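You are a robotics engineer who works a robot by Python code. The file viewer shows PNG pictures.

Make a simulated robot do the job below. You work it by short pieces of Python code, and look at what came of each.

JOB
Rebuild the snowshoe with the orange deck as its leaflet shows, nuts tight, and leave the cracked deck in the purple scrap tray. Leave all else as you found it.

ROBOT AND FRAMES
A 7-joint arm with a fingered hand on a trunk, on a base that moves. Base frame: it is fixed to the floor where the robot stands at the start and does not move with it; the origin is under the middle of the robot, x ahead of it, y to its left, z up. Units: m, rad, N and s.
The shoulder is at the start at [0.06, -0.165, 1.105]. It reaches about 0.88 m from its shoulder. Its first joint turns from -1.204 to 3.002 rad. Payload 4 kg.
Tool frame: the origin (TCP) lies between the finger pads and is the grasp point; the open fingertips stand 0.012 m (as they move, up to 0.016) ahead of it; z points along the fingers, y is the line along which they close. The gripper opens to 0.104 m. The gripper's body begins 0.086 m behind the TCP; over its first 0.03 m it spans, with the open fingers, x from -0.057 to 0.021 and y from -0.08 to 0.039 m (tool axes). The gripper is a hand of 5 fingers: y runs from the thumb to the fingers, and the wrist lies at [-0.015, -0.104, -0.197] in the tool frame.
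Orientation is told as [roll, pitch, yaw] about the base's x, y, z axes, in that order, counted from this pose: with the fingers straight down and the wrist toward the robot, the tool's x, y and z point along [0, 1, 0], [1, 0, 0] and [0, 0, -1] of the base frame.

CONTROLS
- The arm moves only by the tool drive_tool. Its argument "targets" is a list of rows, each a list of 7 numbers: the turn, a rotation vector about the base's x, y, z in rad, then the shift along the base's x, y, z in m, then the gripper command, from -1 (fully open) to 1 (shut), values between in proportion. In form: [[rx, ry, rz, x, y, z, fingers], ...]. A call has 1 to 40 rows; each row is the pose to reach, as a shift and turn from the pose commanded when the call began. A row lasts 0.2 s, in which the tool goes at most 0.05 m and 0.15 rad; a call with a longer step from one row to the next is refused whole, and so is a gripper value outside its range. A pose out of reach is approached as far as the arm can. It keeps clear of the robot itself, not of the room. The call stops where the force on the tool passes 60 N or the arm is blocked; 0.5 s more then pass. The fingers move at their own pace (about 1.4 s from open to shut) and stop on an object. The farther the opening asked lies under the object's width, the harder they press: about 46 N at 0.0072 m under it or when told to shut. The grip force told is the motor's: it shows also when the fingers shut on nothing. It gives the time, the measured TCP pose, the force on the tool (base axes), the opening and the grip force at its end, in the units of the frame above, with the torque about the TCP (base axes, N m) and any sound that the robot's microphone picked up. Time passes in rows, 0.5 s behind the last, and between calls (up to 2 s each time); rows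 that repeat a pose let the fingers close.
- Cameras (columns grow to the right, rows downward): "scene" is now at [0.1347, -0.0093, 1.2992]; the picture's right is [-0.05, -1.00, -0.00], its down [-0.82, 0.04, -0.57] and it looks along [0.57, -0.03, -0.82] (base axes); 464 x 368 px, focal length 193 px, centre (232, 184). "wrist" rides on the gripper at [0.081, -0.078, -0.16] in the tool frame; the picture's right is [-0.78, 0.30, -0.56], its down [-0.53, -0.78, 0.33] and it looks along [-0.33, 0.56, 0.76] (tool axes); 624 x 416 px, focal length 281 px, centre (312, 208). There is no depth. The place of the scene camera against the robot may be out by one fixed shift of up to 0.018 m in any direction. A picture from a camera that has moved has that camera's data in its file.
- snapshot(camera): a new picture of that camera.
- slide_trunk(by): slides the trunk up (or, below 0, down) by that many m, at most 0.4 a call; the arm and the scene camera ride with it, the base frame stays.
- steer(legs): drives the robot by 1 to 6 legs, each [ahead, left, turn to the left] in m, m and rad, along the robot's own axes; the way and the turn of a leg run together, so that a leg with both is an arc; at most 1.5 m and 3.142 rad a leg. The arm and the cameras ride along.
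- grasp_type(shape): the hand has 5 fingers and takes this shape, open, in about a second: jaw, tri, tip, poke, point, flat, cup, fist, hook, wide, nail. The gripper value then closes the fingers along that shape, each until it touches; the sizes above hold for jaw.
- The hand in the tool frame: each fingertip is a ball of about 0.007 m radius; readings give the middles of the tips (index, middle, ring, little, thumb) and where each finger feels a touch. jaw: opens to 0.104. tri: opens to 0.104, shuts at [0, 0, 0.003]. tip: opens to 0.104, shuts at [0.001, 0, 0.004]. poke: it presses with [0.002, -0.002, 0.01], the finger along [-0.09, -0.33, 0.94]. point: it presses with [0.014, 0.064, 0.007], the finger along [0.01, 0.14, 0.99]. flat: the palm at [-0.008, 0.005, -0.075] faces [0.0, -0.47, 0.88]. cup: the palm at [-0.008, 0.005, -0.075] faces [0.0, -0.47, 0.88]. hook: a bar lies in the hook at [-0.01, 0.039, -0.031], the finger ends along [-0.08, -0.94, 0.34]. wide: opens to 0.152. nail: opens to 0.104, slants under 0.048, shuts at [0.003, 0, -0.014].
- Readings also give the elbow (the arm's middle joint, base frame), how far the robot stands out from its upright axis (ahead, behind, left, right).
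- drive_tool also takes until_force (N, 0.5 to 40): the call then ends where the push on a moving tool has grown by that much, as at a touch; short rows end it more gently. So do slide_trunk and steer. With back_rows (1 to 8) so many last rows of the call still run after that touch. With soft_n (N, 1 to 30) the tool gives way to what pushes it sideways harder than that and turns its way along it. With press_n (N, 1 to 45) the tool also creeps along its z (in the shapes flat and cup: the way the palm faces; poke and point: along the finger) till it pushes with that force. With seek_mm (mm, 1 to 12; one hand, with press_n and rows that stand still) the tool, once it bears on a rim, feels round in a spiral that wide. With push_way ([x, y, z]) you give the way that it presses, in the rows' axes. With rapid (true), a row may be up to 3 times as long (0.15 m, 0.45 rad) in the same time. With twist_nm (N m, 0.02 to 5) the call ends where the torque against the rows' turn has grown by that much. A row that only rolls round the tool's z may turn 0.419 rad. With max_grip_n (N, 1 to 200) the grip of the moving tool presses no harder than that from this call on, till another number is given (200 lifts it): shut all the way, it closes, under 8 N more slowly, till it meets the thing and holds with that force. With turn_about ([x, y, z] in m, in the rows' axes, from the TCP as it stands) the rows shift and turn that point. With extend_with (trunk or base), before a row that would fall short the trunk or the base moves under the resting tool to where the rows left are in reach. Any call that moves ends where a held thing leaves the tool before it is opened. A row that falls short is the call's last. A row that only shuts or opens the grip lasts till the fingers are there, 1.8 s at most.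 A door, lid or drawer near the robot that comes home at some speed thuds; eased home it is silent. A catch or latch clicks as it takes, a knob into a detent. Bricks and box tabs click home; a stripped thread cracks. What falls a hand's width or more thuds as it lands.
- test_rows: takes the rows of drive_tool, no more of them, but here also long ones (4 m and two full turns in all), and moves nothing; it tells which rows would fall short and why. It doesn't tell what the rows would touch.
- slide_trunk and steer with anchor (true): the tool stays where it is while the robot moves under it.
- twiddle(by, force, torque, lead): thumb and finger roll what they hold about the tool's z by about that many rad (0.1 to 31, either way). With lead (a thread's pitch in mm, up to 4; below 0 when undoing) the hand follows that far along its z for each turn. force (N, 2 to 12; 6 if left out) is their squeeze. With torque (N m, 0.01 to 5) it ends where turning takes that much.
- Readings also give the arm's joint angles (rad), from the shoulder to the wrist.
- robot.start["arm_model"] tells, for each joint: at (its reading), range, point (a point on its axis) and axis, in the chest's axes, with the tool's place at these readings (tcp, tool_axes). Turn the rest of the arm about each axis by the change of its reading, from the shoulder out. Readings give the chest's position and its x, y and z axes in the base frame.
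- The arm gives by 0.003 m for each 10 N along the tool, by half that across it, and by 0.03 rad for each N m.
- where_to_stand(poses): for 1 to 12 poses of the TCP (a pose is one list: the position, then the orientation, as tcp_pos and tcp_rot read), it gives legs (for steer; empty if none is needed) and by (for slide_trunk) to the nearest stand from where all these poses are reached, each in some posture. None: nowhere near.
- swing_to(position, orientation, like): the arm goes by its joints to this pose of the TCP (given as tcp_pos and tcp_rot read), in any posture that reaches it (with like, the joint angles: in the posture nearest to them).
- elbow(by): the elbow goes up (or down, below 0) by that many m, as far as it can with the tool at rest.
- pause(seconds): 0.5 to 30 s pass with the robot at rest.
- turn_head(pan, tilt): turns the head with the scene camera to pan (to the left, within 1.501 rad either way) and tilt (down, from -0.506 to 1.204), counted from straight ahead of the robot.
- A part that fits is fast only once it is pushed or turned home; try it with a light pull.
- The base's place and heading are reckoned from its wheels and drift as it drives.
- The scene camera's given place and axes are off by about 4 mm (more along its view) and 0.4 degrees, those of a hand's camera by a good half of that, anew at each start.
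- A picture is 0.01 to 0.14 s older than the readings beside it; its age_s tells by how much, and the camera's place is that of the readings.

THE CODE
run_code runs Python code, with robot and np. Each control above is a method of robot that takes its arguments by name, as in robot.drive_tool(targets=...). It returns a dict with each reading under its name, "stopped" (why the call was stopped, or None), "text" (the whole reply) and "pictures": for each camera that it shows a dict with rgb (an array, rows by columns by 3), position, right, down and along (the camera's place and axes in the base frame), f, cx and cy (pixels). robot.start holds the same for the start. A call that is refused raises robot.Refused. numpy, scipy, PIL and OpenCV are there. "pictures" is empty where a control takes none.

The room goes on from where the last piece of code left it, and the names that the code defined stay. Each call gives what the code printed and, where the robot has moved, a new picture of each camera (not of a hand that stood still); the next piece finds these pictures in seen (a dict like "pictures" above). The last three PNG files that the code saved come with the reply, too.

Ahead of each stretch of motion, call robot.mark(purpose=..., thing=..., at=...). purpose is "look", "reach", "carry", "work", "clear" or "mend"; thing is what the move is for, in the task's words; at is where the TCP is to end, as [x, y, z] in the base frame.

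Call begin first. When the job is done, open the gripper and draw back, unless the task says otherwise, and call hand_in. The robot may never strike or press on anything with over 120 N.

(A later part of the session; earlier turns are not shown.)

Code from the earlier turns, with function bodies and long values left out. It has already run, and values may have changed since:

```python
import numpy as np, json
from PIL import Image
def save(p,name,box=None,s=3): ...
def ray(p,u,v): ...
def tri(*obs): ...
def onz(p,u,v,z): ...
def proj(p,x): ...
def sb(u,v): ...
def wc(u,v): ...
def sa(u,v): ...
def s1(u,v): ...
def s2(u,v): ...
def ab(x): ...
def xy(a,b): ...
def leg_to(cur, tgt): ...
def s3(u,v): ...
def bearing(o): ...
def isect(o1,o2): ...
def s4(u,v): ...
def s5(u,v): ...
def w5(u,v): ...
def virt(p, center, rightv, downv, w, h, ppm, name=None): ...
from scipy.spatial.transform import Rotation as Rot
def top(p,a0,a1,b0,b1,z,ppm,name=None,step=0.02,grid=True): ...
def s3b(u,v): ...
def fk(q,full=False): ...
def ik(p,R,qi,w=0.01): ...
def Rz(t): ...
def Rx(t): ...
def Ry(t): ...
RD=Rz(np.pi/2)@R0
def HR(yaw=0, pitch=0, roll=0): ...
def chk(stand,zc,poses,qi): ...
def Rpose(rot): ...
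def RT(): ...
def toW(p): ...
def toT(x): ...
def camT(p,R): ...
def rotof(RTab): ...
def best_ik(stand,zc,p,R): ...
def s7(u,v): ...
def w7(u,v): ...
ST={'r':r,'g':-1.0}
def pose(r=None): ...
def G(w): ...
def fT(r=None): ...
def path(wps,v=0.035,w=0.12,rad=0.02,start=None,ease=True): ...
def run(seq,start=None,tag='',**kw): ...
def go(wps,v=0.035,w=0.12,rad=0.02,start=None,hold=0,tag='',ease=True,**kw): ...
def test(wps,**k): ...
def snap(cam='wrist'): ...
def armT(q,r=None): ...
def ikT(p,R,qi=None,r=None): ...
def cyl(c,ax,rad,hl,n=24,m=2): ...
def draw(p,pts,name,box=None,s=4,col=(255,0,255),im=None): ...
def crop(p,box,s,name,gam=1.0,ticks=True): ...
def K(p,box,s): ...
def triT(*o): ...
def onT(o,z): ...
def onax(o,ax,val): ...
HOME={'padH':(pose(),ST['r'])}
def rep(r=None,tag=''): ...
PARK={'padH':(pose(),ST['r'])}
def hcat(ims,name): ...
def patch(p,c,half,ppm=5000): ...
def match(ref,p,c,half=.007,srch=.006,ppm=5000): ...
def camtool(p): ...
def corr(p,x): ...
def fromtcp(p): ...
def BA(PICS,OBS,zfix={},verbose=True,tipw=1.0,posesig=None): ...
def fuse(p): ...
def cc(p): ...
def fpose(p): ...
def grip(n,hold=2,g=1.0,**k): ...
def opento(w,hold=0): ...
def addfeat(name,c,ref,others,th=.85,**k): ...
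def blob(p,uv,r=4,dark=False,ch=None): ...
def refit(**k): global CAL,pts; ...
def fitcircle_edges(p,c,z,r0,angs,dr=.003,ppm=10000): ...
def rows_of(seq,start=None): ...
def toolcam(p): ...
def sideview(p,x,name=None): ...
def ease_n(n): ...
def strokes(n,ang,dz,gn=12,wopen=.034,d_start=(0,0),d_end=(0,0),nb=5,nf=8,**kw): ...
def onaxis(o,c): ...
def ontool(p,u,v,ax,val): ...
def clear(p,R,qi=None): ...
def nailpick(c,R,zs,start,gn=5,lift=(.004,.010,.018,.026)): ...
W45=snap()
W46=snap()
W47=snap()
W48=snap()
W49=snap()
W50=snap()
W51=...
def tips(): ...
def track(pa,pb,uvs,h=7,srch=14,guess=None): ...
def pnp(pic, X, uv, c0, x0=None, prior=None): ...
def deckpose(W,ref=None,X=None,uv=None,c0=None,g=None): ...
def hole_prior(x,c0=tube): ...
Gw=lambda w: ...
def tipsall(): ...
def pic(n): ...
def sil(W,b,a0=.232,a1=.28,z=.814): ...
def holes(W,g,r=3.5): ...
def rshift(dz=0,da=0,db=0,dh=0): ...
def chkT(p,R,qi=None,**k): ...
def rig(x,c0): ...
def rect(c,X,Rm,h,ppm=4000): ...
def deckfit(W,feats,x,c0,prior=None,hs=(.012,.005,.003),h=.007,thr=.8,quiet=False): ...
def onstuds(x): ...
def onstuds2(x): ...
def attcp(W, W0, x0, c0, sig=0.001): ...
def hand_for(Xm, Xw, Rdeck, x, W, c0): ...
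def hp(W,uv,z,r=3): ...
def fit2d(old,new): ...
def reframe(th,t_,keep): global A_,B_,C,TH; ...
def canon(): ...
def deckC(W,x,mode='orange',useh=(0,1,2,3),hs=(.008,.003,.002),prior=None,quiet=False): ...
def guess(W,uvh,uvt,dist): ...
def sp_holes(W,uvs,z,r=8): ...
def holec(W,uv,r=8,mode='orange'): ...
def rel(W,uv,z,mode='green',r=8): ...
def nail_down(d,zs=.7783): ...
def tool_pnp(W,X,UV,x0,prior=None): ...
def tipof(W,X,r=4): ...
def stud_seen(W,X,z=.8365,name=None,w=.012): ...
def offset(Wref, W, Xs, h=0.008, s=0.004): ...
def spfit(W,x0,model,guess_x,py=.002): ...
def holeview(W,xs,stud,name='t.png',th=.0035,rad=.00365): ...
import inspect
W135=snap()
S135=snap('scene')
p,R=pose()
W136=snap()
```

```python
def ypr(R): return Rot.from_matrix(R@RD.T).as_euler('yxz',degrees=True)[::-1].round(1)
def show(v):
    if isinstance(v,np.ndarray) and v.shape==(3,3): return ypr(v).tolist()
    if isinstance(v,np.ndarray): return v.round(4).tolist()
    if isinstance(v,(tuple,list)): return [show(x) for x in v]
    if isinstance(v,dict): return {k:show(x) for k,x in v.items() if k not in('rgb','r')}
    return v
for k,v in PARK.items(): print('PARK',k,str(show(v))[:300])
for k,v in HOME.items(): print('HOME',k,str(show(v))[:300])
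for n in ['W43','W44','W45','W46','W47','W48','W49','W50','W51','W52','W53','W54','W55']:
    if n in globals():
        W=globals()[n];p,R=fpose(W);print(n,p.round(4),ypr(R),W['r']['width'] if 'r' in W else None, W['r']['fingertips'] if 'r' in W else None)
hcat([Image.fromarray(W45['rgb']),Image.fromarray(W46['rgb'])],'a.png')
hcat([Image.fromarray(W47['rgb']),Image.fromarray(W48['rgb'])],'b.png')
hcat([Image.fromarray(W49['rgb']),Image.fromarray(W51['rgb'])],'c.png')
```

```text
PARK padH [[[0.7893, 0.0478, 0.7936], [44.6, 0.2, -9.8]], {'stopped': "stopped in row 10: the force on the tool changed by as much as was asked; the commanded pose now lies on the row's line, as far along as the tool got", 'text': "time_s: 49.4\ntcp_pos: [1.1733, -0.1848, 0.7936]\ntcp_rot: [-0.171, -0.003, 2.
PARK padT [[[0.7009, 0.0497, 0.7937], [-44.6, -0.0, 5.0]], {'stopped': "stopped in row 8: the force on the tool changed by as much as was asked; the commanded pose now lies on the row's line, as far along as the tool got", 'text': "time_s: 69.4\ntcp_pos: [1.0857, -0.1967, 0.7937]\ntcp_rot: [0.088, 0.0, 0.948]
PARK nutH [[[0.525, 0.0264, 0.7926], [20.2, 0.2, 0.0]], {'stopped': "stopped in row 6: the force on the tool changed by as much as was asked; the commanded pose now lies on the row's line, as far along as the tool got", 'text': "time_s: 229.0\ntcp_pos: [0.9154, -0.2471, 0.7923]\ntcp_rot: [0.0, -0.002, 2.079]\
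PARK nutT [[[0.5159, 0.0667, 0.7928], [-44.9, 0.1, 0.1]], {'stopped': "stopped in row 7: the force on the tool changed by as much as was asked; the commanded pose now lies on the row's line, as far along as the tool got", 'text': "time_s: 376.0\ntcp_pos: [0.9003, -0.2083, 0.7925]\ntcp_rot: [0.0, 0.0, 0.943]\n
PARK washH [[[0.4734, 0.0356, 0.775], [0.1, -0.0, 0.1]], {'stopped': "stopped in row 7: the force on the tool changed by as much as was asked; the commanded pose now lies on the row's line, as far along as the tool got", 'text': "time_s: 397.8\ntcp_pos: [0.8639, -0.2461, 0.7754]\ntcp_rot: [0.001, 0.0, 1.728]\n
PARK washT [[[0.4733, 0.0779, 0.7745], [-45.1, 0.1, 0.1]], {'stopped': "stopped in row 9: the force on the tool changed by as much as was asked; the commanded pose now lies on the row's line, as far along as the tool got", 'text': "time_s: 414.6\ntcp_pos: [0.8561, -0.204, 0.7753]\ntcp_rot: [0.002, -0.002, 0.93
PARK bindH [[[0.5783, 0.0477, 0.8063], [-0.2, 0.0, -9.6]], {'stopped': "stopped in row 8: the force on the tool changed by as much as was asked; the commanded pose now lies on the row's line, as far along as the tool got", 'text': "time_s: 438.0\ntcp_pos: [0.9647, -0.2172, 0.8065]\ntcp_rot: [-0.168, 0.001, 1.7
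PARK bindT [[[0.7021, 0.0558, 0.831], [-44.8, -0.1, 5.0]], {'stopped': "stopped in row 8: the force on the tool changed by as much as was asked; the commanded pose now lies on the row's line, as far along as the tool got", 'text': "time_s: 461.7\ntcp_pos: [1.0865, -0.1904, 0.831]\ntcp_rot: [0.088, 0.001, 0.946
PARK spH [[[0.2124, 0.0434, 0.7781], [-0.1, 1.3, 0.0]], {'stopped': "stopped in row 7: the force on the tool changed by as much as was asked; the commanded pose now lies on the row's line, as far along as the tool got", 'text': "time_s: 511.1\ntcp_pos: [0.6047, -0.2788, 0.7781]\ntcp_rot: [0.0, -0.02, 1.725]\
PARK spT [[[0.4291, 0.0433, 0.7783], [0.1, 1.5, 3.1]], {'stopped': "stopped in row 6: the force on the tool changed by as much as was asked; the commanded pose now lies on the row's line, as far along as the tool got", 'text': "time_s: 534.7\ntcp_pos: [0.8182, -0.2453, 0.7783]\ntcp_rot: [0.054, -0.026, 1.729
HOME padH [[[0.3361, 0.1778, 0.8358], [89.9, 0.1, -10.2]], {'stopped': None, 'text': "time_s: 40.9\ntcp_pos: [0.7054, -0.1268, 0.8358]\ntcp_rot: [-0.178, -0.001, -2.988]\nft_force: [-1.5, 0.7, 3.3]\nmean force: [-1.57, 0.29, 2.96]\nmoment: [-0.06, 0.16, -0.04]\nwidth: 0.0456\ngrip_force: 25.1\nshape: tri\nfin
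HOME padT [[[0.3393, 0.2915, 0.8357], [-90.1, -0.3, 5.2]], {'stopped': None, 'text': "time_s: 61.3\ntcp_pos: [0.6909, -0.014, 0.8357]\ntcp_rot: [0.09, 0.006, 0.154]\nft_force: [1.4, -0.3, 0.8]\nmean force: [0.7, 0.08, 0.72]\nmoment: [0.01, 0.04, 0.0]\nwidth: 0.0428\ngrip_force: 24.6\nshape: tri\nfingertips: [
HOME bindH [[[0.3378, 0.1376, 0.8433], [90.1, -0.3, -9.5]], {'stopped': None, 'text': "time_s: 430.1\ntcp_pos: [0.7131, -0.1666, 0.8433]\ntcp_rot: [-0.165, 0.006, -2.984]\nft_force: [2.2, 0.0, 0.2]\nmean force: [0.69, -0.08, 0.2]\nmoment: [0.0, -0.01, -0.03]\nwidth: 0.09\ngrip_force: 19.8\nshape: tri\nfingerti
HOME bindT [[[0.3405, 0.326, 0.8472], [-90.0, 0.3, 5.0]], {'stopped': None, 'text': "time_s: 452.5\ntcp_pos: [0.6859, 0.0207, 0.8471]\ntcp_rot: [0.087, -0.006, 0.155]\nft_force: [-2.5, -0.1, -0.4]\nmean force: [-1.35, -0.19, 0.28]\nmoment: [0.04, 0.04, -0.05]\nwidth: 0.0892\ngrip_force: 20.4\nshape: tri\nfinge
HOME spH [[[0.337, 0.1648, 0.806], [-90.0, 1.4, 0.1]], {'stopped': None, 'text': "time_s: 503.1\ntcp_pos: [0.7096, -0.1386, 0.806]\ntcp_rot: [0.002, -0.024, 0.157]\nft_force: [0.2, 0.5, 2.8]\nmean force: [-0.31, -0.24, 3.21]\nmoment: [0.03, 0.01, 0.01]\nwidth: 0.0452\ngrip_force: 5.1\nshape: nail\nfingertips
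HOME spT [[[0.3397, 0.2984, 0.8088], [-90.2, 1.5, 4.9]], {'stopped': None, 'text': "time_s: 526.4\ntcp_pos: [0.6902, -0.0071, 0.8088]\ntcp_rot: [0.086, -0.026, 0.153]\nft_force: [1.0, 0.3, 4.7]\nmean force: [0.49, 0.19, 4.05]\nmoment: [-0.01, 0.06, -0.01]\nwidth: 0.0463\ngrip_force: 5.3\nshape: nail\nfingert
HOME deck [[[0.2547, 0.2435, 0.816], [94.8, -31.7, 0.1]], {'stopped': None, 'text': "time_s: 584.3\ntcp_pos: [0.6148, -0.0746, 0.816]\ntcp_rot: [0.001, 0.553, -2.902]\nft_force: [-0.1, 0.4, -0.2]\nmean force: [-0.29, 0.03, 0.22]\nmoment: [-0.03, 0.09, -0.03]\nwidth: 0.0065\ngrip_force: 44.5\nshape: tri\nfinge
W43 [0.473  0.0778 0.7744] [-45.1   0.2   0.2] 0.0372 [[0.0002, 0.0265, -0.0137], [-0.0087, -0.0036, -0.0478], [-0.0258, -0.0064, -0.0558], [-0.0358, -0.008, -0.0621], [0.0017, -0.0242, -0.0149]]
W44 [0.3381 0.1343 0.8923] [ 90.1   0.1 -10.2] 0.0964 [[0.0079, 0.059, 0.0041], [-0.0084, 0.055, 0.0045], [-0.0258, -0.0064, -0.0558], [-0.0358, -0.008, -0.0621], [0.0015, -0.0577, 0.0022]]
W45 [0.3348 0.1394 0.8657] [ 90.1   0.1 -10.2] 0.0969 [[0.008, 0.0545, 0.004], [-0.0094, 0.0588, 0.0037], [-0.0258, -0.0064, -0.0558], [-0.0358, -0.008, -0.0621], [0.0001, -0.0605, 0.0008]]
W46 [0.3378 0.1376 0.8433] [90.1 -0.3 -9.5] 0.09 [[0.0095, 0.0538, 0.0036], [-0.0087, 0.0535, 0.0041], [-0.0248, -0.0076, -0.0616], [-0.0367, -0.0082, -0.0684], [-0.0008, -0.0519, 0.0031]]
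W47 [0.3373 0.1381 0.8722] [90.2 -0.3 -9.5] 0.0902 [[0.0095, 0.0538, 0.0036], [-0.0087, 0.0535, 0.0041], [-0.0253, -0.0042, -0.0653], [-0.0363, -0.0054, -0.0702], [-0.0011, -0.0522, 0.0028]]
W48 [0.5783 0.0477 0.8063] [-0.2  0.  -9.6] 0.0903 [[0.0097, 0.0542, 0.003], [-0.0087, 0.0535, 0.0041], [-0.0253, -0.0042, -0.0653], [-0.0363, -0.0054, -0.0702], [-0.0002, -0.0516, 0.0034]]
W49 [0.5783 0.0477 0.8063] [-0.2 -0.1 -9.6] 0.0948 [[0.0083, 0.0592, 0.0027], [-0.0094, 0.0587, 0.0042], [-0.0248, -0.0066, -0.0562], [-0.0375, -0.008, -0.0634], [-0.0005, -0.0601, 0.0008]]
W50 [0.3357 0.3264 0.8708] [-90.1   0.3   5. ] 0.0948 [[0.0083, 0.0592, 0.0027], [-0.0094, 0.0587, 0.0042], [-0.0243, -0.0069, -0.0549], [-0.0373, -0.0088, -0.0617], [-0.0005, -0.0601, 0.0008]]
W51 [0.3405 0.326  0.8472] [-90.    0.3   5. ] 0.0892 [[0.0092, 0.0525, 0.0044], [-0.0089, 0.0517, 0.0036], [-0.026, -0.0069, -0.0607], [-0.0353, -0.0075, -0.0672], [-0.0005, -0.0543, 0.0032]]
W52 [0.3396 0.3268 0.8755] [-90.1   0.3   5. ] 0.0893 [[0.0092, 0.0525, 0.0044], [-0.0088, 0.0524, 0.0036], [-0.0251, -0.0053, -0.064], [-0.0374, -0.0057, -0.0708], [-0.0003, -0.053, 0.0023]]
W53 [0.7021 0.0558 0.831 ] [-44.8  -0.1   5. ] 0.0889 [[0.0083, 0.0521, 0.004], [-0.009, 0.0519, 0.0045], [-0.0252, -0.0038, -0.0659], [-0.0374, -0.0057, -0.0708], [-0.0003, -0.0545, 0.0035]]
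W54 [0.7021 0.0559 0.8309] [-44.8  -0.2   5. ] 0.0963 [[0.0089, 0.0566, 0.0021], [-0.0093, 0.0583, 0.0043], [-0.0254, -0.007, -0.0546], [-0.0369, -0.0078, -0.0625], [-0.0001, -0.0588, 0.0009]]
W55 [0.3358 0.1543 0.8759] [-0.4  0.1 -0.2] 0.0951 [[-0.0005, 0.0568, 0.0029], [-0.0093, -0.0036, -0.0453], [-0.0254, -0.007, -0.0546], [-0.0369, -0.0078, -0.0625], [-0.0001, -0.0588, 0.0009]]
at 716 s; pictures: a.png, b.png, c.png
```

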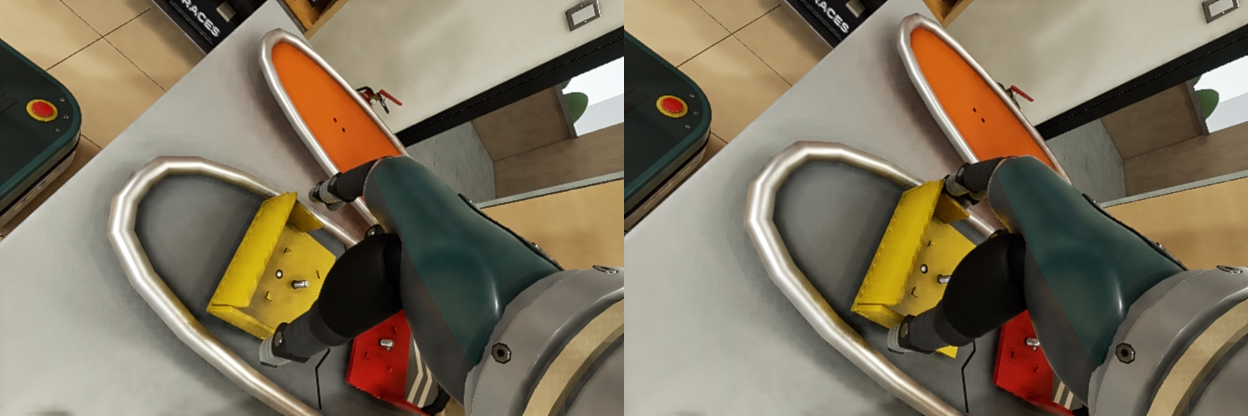

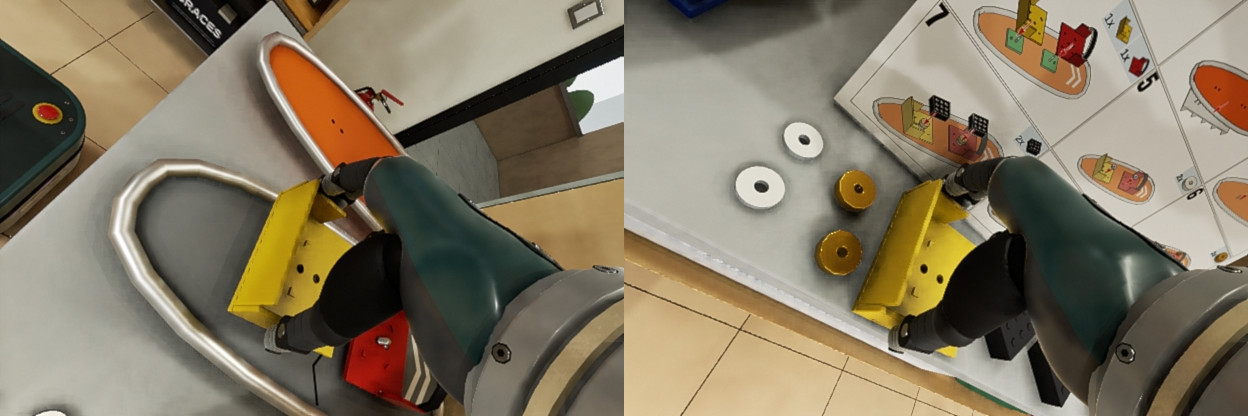

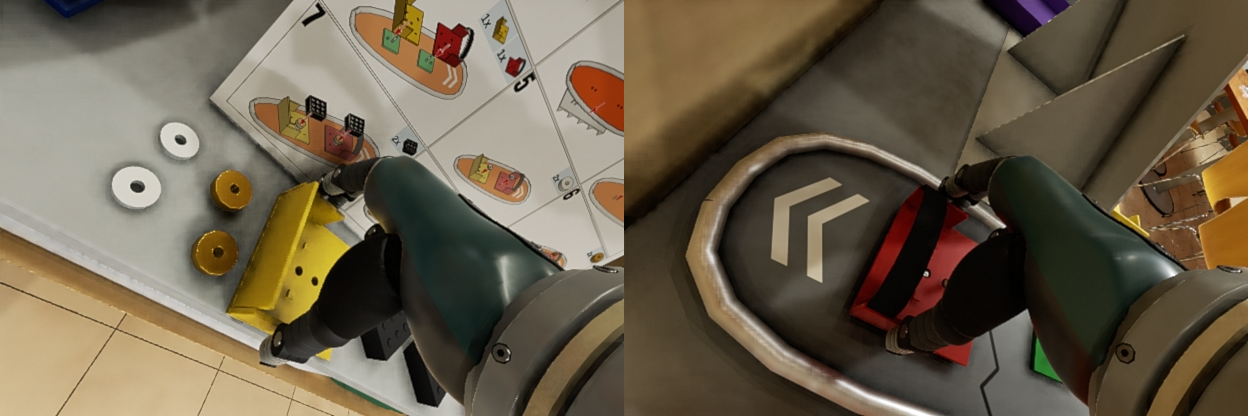

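```python
p,R=pose()
wps=[([p[0],p[1],.865],R,None),([.345,.21,.90],HR(-50,0,3),None),([.40,.06,.915],HR(-5,0,-3),None),([.5783,.045,.895],HR(0,0,-9.5),None)]
seq=path(wps,v=.04,w=.13)
q=np.array(ST['r']['joint angles'])
for s in seq[::2]:
    c=clear(s[0],s[1],q);q=np.array(c['q']);print(s[0].round(3),ypr(s[1]),c)
test(wps+[([.5783,.0477,.8063],HR(0,0,-9.5),None)],v=.04,w=.13)
print(ST['r']['chest position'],ST['r']['trunk travel left (down, up)'])
```

```text
[0.339 0.306 0.825] [-89.9   1.7   8. ] {'err': 0.0, 'leaf': 0.148, 'slab': 0.126, 'q': [0.85, 0.18, -0.98, 1.01, 0.14, -1.79, 2.21], 'm': 0.22}
[0.34  0.289 0.871] [-82.8   1.6   7.1] {'err': 0.0, 'leaf': 0.148, 'slab': 0.091, 'q': [0.84, 0.29, -0.99, 1.28, 0.18, -1.91, 2.11], 'm': 0.1}
[0.342 0.254 0.884] [-68.4   1.2   5.2] {'err': 0.0, 'leaf': 0.139, 'slab': 0.106, 'q': [0.79, 0.44, -1.03, 1.56, 0.23, -1.9, 1.97], 'm': 0.11}
[0.344 0.22  0.897] [-54.    0.3   3.4] {'err': 0.0, 'leaf': 0.137, 'slab': 0.142, 'q': [0.76, 0.58, -1.06, 1.79, 0.28, -1.84, 1.83], 'm': 0.16}
[0.358 0.175 0.903] [-39.6   0.4   1.6] {'err': 0.0, 'leaf': 0.143, 'slab': 0.204, 'q': [0.72, 0.75, -1.1, 2.02, 0.31, -1.75, 1.7], 'm': 0.26}
[0.375 0.127 0.908] [-25.1   0.6  -0.3] {'err': 0.0, 'leaf': 0.16, 'slab': 0.271, 'q': [0.67, 0.95, -1.14, 2.22, 0.33, -1.6, 1.57], 'm': 0.3}
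[0.393 0.079 0.913] [-10.7   0.3  -2.3] {'err': 0.0, 'leaf': 0.187, 'slab': 0.331, 'q': [0.62, 1.16, -1.18, 2.37, 0.32, -1.4, 1.43], 'm': 0.14}
[0.447 0.056 0.91 ] [-3.7  0.1 -4.7] {'err': 0.0, 'leaf': 0.192, 'slab': 0.353, 'q': [0.58, 1.4, -1.21, 2.4, 0.31, -1.13, 1.35], 'm': 0.12}
[0.524 0.05  0.901] [-1.5  0.1 -7.5] {'err': 0.0, 'leaf': 0.191, 'slab': 0.361, 'q': [0.55, 1.6, -1.25, 2.3, 0.3, -0.85, 1.3], 'm': 0.21}
[0.578 0.045 0.895] [-0.   0.  -9.5] {'err': 0.0, 'leaf': 0.192, 'slab': 0.367, 'q': [0.53, 1.69, -1.28, 2.2, 0.28, -0.67, 1.27], 'm': 0.31}
every row is in reach
fingertips at the last pose, as now bent (base frame): [[0.961, -0.192, 0.821], [0.969, -0.225, 0.865], [0.983, -0.225, 0.875], [0.994, -0.224, 0.882], [0.97, -0.252, 0.822]]
[0.648, -0.6389, 1.2701] [-0.766, 0.144]
at 716 s; pictures: scene, wrist
```

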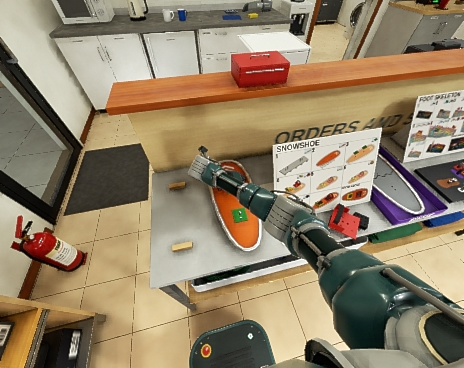

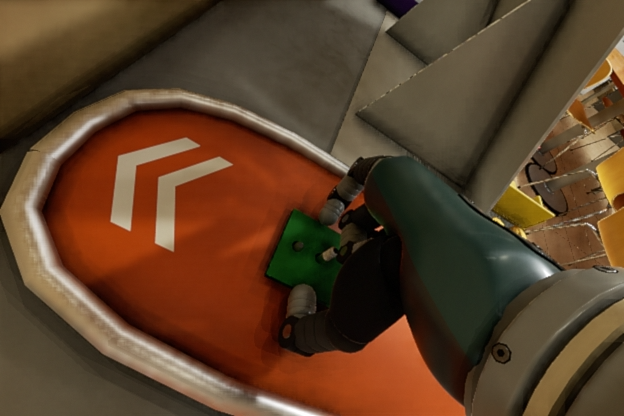

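```python
p,R=pose()
robot.mark(purpose='clear',thing='green spacer (toe)',at=toW([p[0],p[1],.855]).tolist())
opento(.0495,2)
r=go([(p+[0,0,.012],R,None),([p[0],p[1],.855],R,G(.056))],v=.014,rad=.002)
W137=snap()
top(cc(W137),.28,.40,.25,.37,.8165,7000,'c.png',step=.01)
```

```text
open p [0.3386 0.3057 0.8099] ypr [-89.9   1.7   8. ] F [ 0.6 -0.5  0. ] M [-0.01  0.02  0.  ] w 0.0494 gf 0.1 q [0.84, 0.16, -0.99, 0.96, 0.13, -1.75, 2.22] {'mean force': [-0.14, -0.21, 0.01]}
 p [0.3379 0.3068 0.856 ] ypr [-89.9   1.7   8. ] F [-0.2  0.3  0. ] M [-0.02 -0.01 -0.02] w 0.0556 gf 0.0 q [0.87, 0.2, -0.96, 1.09, 0.14, -1.87, 2.19] {}
at 718 s; pictures: scene, wrist, c.png
```

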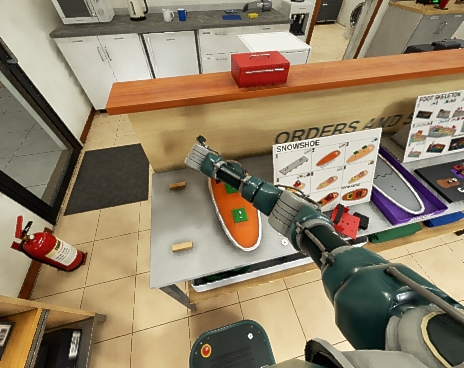

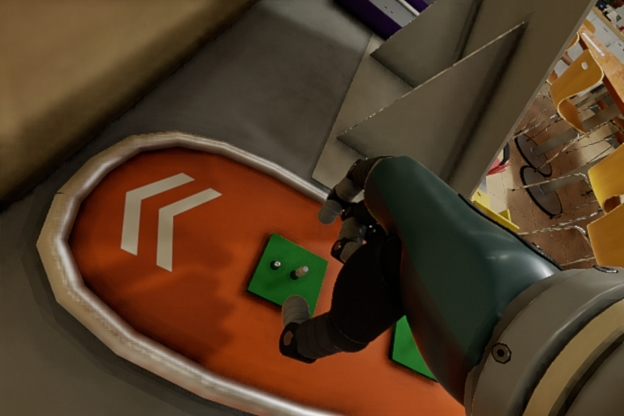

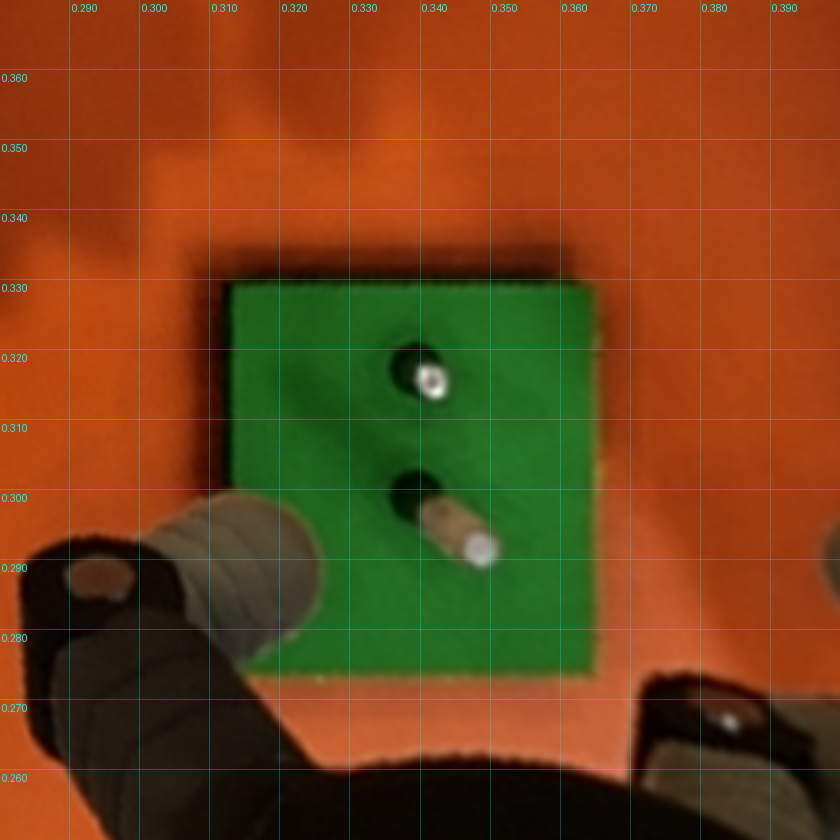

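```python
RB=HR(0,0,-9.5)
robot.mark(purpose='reach',thing='yellow heel binding',at=toW([.5783,.0477,.8063]).tolist())
p,R=pose()
r=go([([p[0],p[1]-.005,.872],R,None),([.345,.21,.90],HR(-50,0,3),G(.07)),([.40,.06,.915],HR(-5,0,-3),G(.09)),([.5783,.045,.885],RB,-1)],v=.04,w=.13)
r=robot.grasp_type(shape='tri');ST['r']=r;ST['g']=-1;rep();tipsall()
W138=snap()
hcat([top(cc(W49),.50,.68,-.02,.12,.7850,4000,None),top(cc(W138),.50,.68,-.02,.12,.7850,4000,None)],'c.png')
```

```text
p [0.5819 0.0449 0.8853] ypr [ 0.4 -0.2 -9.4] F [ 0.6 -0.6  1. ] M [-0.04  0.02 -0.01] w 0.1028 gf 0.0 q [0.4, 1.67, -1.18, 2.19, 0.24, -0.67, 1.29] {}
 p [0.5816 0.0452 0.8853] ypr [ 0.3 -0.2 -9.4] F [0.7 0.7 0.4] M [-0.02  0.01 -0.01] w 0.0999 gf 0.1 q [0.4, 1.67, -1.18, 2.19, 0.24, -0.68, 1.29] {}
   tool [[0.01, 0.0589, 0.0029], [-0.009, 0.055, 0.0036], [-0.0245, -0.0059, -0.0549], [0.0004, -0.0591, 0.0018]]
   table [[0.5719, 0.1041, 0.8806], [0.5907, 0.1003, 0.8831], [0.5968, 0.0396, 0.9435], [0.5818, -0.0139, 0.8836]]
at 723 s; pictures: scene, wrist, c.png
```

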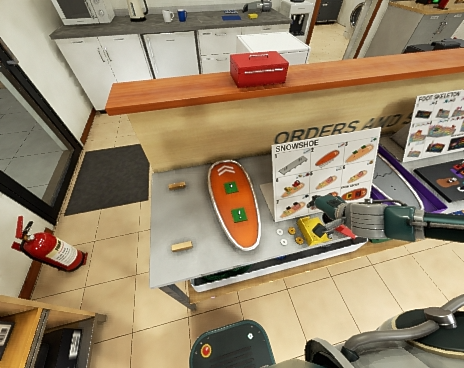

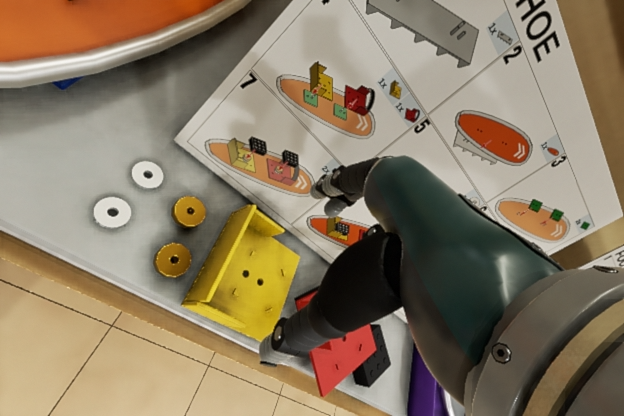

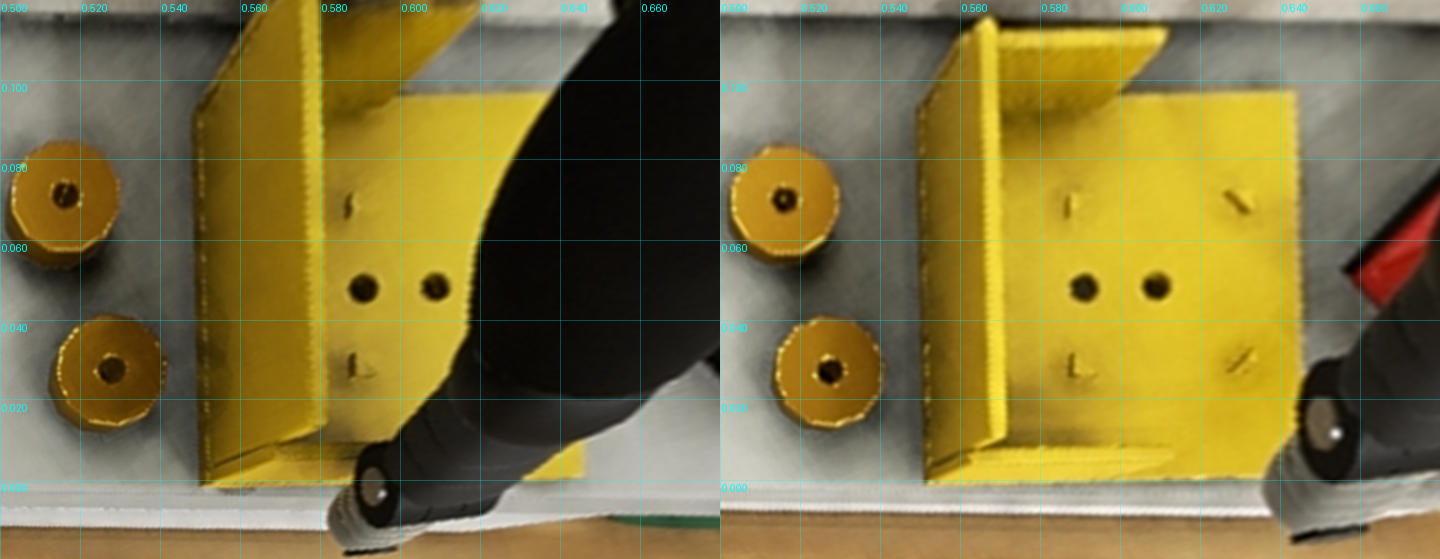

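```python
RB=HR(0.5,0,-9.5)
r=go([([.5783,.0500,.845],RB,None)],v=.016,start=ST['cmd']);tipsall()
W139=snap()
top(cc(W139),.53,.68,-.02,.13,.7850,5000,'c.png')
```

```text
p [0.5778 0.0481 0.8442] ypr [ 0.7 -0.3 -9.3] F [0.3 1.2 0.5] M [ 0.01  0.01 -0.02] w 0.1015 gf 0.1 q [0.37, 1.56, -1.21, 2.1, 0.14, -0.66, 1.34] {}
   tool [[0.01, 0.0589, 0.0029], [-0.0092, 0.0596, 0.004], [-0.0245, -0.0059, -0.0549], [0.0004, -0.0591, 0.0018]]
   table [[0.5677, 0.1068, 0.8394], [0.5868, 0.1078, 0.8414], [0.5932, 0.0427, 0.9024], [0.5785, -0.011, 0.8427]]
at 724 s; pictures: scene, wrist, c.png
```

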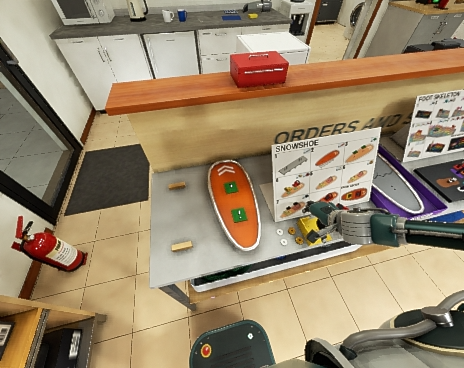

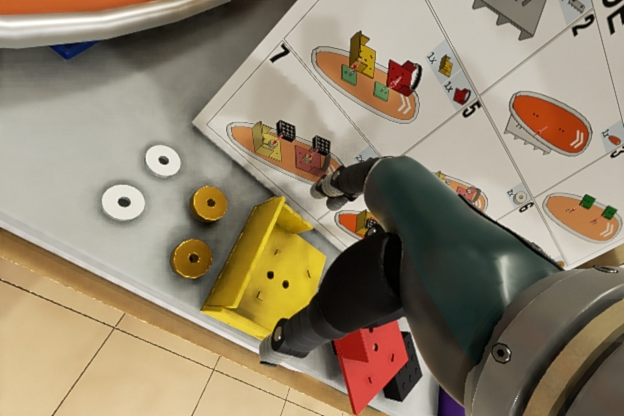

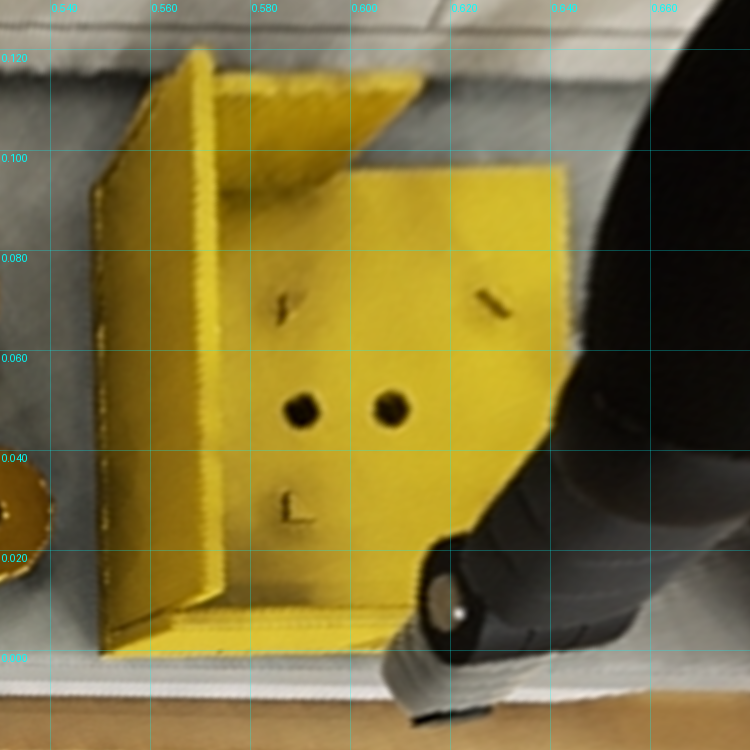

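```python
RB=HR(0.8,0,-9.5)
r=go([([.5800,.0483,.825],RB,None),([.5800,.0483,.8063],RB,None)],v=.008,rad=.002,until_force=3)
if not r['stopped'] or pose()[0][2]<.809:
    grip(20,hold=2);tipsall()
    W140=snap()
    p,R=pose()
    robot.mark(purpose='carry',thing='yellow heel binding',at=toW([.3377,.1395,.8433]).tolist())
    r=go([(p+[0,-.001,.012],R,None),(p+[0,-.004,.04],R,None)],v=.014,rad=.002)
    W141=snap()
    hcat([Image.fromarray(W140['rgb']),Image.fromarray(W141['rgb'])],'c.png')
```

```text
p [0.5827 0.0493 0.8051] ypr [ 0.8  0.1 -9.4] F [-0.2 -0.7  0.4] M [-0.01  0.    0.02] w 0.1015 gf 0.2 q [0.33, 1.48, -1.23, 2.0, 0.02, -0.64, 1.41] {'touch': [None, None, None, None, [0.0012, -0.0489, -0.0078]]}
grip p [0.5827 0.0492 0.8056] ypr [ 0.8  0.  -9.4] F [0.6 0.3 0.6] M [-0.01 -0.03  0.01] w 0.0912 gf 20.8 q [0.33, 1.48, -1.23, 2.0, 0.03, -0.64, 1.41] {'mean force': [-0.29, -0.11, 0.73], 'touch': [[0.0091, 0.0478, -0.0052], [-0.0087, 0.0486, 0.0035], None, None, [0.0013, -0.0488, -0.0078]]}
   tool [[0.0084, 0.051, 0.0037], [-0.0093, 0.0516, 0.0034], [-0.0248, -0.0069, -0.0609], [-0.0001, -0.0551, 0.0035]]
   table [[0.5743, 0.1001, 0.8006], [0.5917, 0.1009, 0.8038], [0.5973, 0.0425, 0.8697], [0.5841, -0.0059, 0.8022]]
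 p [0.5813 0.0455 0.8468] ypr [ 0.8  0.1 -9.4] F [ 0.3 -0.1 -0.8] M [ 0.06 -0.02  0.  ] w 0.0904 gf 19.6 q [0.35, 1.58, -1.2, 2.11, 0.11, -0.66, 1.37] {'touch': [[0.0089, 0.0465, -0.0045], [-0.0094, 0.0475, 0.0042], None, None, [0.0009, -0.0489, -0.0081]]}
at 729 s; pictures: scene, wrist, c.png
```

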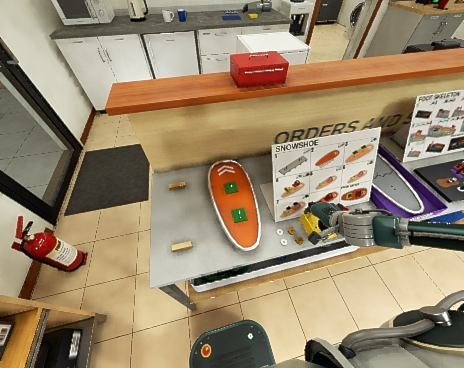

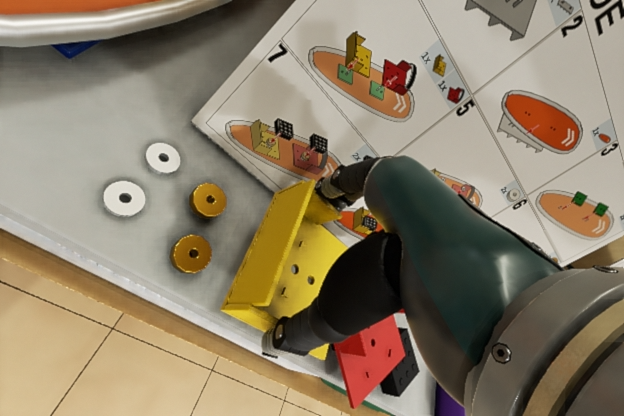

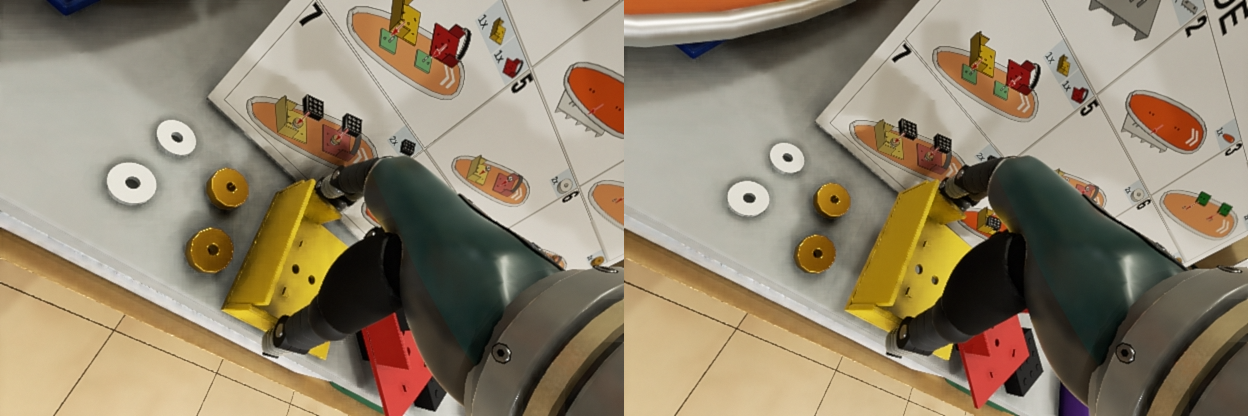

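```python
def holes_tool(W,uvs,z,mode,r=7):
    p,R=fpose(W);out=[]
    for uv in uvs:
        q=holec(W,uv,r,mode);X=onT((cc(W),*q),z);out.append(R.T@(X-p));print(q.round(1),X,'tool',out[-1].round(4))
    return np.array(out)
print('W140');HB=holes_tool(W140,[(295.5,269),(311,280)],.7845,'yellow')
print('W141');HB1=holes_tool(W141,[(295.5,269),(311,280)],fpose(W141)[0][2]-.0211,'yellow')
print('W47');H47=holes_tool(W47,[(300.5,268),(316.5,279)],fpose(W47)[0][2]-.0218,'yellow')
p46,R46=fpose(W46);print('old home holes',[(p46+R46@h).round(4) for h in H47])
RH=HR(90.3,0,-9.5)
tgt=np.array([.3373,.168,.8215])-RH@HB1[1];print(tgt,(tgt+RH@HB1[0]).round(4))
p,R=pose()
wps=[([.565,.035,.895],HR(3,0,-9.5),None),([.42,.045,.91],HR(40,0,-9.5),None),([tgt[0],.10,.895],HR(85,0,-9.5),None),([tgt[0],tgt[1],.878],RH,None)]
q=np.array(ST['r']['joint angles'])
for s in path(wps,v=.035,w=.12)[::2]:
    c=clear(s[0],s[1],q);q=np.array(c['q']);print(s[0].round(3),ypr(s[1]),c)
print(clear(tgt,RH,q))
test(wps+[(tgt,RH,None)],v=.035,w=.12)
print('W46',W46['r']['joint angles'])
```

```text
W140
[295.6 269.3] [0.5912 0.0483 0.7845] tool [-0.0056 -0.0001  0.0231]
[311.6 280. ] [0.6091 0.0486 0.7845] tool [-0.0233 -0.      0.026 ]
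W141
[294.6 269.4] [0.5887 0.0446 0.8252] tool [-0.0045 -0.001   0.0222]
[310.7 280.6] [0.6067 0.0446 0.8252] tool [-0.0223 -0.0012  0.0251]
W47
[300.  268.8] [0.3351 0.1511 0.8504] tool [-0.0093  0.0023  0.0236]
[316.2 278.9] [0.3343 0.1694 0.8504] tool [-0.0274  0.003   0.0266]
old home holes [array([0.3356, 0.1506, 0.8215]), array([0.3349, 0.1689, 0.8215])]
[0.33619873 0.14190027 0.84258138] [0.3372 0.15   0.8215]
[0.577 0.043 0.859] [ 1.3  0.1 -9.4] {'err': 0.0, 'leaf': 0.176, 'slab': 0.383, 'q': [0.36, 1.61, -1.19, 2.14, 0.15, -0.65, 1.34], 'm': 0.38}
[0.545 0.036 0.897] [ 8.2  0.  -9.5] {'err': 0.0, 'leaf': 0.202, 'slab': 0.375, 'q': [0.37, 1.68, -1.14, 2.27, 0.23, -0.65, 1.21], 'm': 0.24}
[0.495 0.04  0.902] [21.   0.  -9.5] {'err': 0.0, 'leaf': 0.2, 'slab': 0.369, 'q': [0.38, 1.62, -1.1, 2.32, 0.32, -0.62, 0.96], 'm': 0.2}
[0.444 0.043 0.907] [33.8  0.  -9.5] {'err': 0.0, 'leaf': 0.193, 'slab': 0.36, 'q': [0.42, 1.54, -1.08, 2.34, 0.48, -0.63, 0.65], 'm': 0.17}
[0.408 0.053 0.908] [46.5  0.  -9.5] {'err': 0.0, 'leaf': 0.177, 'slab': 0.345, 'q': [0.5, 1.44, -1.1, 2.31, 0.72, -0.62, 0.28], 'm': 0.2}
[0.384 0.069 0.904] [59.3  0.  -9.5] {'err': 0.0, 'leaf': 0.154, 'slab': 0.323, 'q': [0.6, 1.35, -1.13, 2.23, 1.01, -0.63, -0.14], 'm': 0.29}
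[0.36  0.084 0.899] [72.1  0.  -9.5] {'err': 0.0, 'leaf': 0.133, 'slab': 0.293, 'q': [0.67, 1.24, -1.15, 2.13, 1.27, -0.7, -0.53], 'm': 0.39}
[0.338 0.104 0.893] [84.9  0.  -9.5] {'err': 0.0, 'leaf': 0.115, 'slab': 0.255, 'q': [0.73, 1.12, -1.14, 2.0, 1.47, -0.82, -0.86], 'm': 0.52}
[0.336 0.142 0.878] [90.3  0.  -9.5] {'err': 0.0, 'leaf': 0.078, 'slab': 0.216, 'q': [0.77, 1.0, -1.13, 1.81, 1.58, -0.9, -1.08], 'm': 0.71}
{'err': 0.0, 'leaf': 0.061, 'slab': 0.233, 'q': [0.72, 0.97, -1.15, 1.74, 1.57, -0.85, -1.14], 'm': 0.78}
every row is in reach
fingertips at the last pose, as now bent (base frame): [[0.666, -0.179, 0.837], [0.664, -0.161, 0.84], [0.72, -0.149, 0.91], [0.719, -0.138, 0.917], [0.771, -0.155, 0.839]]
W46 [0.997, 1.014, -1.532, 1.744, 1.702, -0.674, -1.147]
at 729 s; pictures: scene, wrist
```

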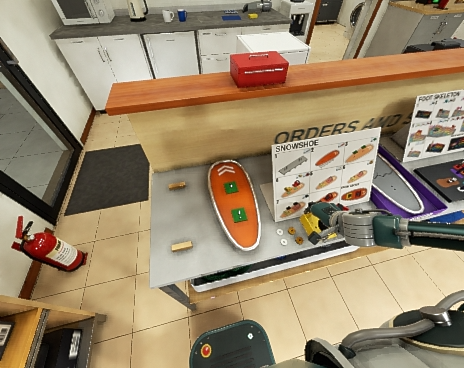

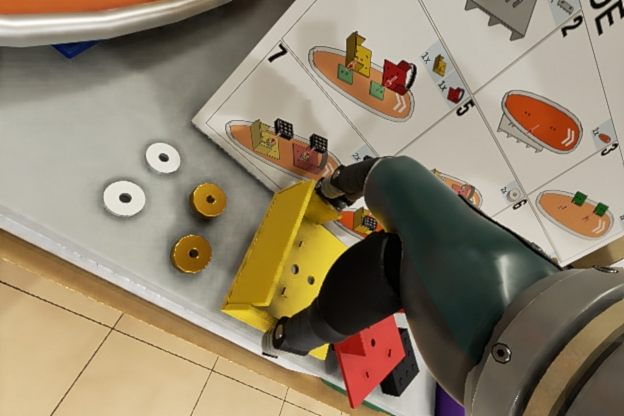

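```python
RH=HR(90.0,0,-9.5)
tgt=np.array([.3365,.168,.8215])-RH@HB1[1]
wps=[([.565,.035,.895],HR(3,0,-9.5),None),([.42,.045,.91],HR(40,0,-9.5),None),([tgt[0],.10,.897],HR(85,0,-9.5),None),([tgt[0],tgt[1],.884],RH,None)]
r=go(wps,v=.035,w=.12)
r=go([([tgt[0],tgt[1],.872],RH,None)],v=.004,start=ST['cmd'],hold=1)
W142=snap()
Image.fromarray(W142['rgb']).resize((1248,832),Image.BICUBIC).save('a.png')
```

```text
p [0.3378 0.1424 0.8846] ypr [89.9  0.2 -9.4] F [-0.3 -0.1 -0.5] M [ 0.02 -0.02  0.03] w 0.0911 gf 20.0 q [0.83, 1.02, -1.2, 1.83, 1.6, -0.87, -1.06] {'touch': [[0.0086, 0.0475, -0.0038], [-0.0086, 0.0469, 0.0041], None, None, [0.0012, -0.0492, -0.0073]]}
 p [0.3379 0.1418 0.8709] ypr [89.9  0.2 -9.4] F [-0.3 -0.2 -1.1] M [ 0.    0.   -0.01] w 0.0911 gf 19.5 q [0.8, 1.01, -1.2, 1.8, 1.59, -0.85, -1.08] {'touch': [[0.0077, 0.0469, -0.0043], [-0.0088, 0.0471, 0.0049], None, None, [0.0002, -0.0494, -0.0074]]}
at 734 s; pictures: scene, wrist, a.png
```

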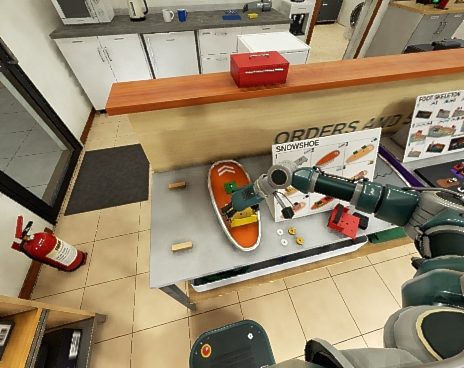

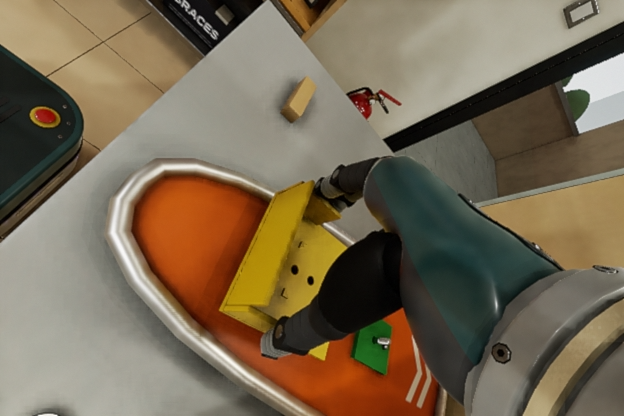

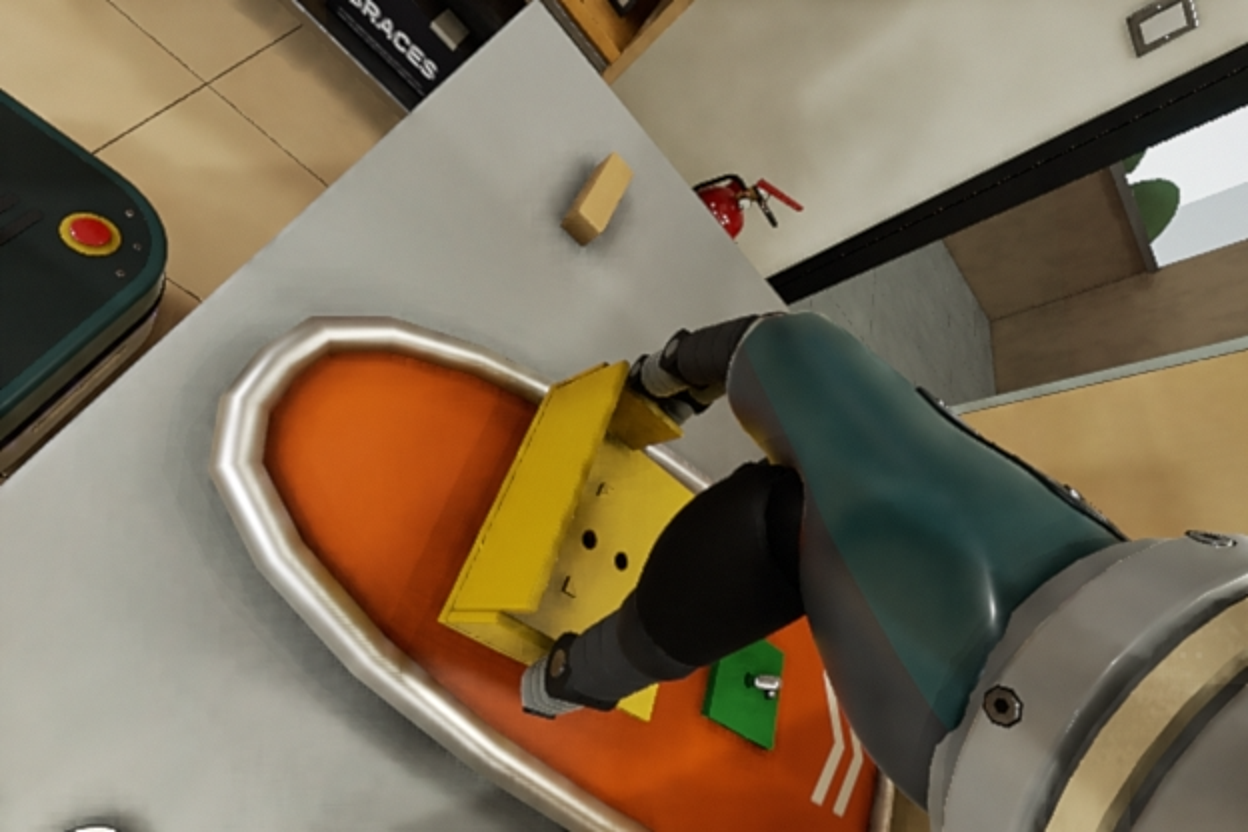

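```python
ims=[top(cc(W),.31,.37,.27,.33,.8365,9000,None,step=.005) for W in (W46,W47,W142)]
hcat(ims,'a.png')
ims=[top(cc(W),.24,.44,-.01,.19,.8180,3000,None,step=.02) for W in (W47,W142)]
hcat(ims,'b.png')
print('W142');HB2=holes_tool(W142,[(294.6,269.4),(310.7,280.6)],fpose(W142)[0][2]-.0211,'yellow')
ims=[top(cc(W),.28,.40,.09,.21,z,5000,None,step=.01) for W,z in ((W46,.8215),(W142,fpose(W142)[0][2]-.0211))]
hcat(ims,'c.png')
print(fpose(W142)[0],fpose(W47)[0],fpose(W46)[0])
```

```text
W142
[294.4 269.7] [0.3385 0.1499 0.85  ] tool [-0.0045 -0.0014  0.0221]
[310.5 280.7] [0.3384 0.1677 0.85  ] tool [-0.022  -0.0013  0.025 ]
[0.33720503 0.14189339 0.87110457] [0.33732652 0.13805088 0.87218376] [0.33783123 0.13757208 0.84330474]
at 734 s; pictures: a.png, b.png, c.png
```

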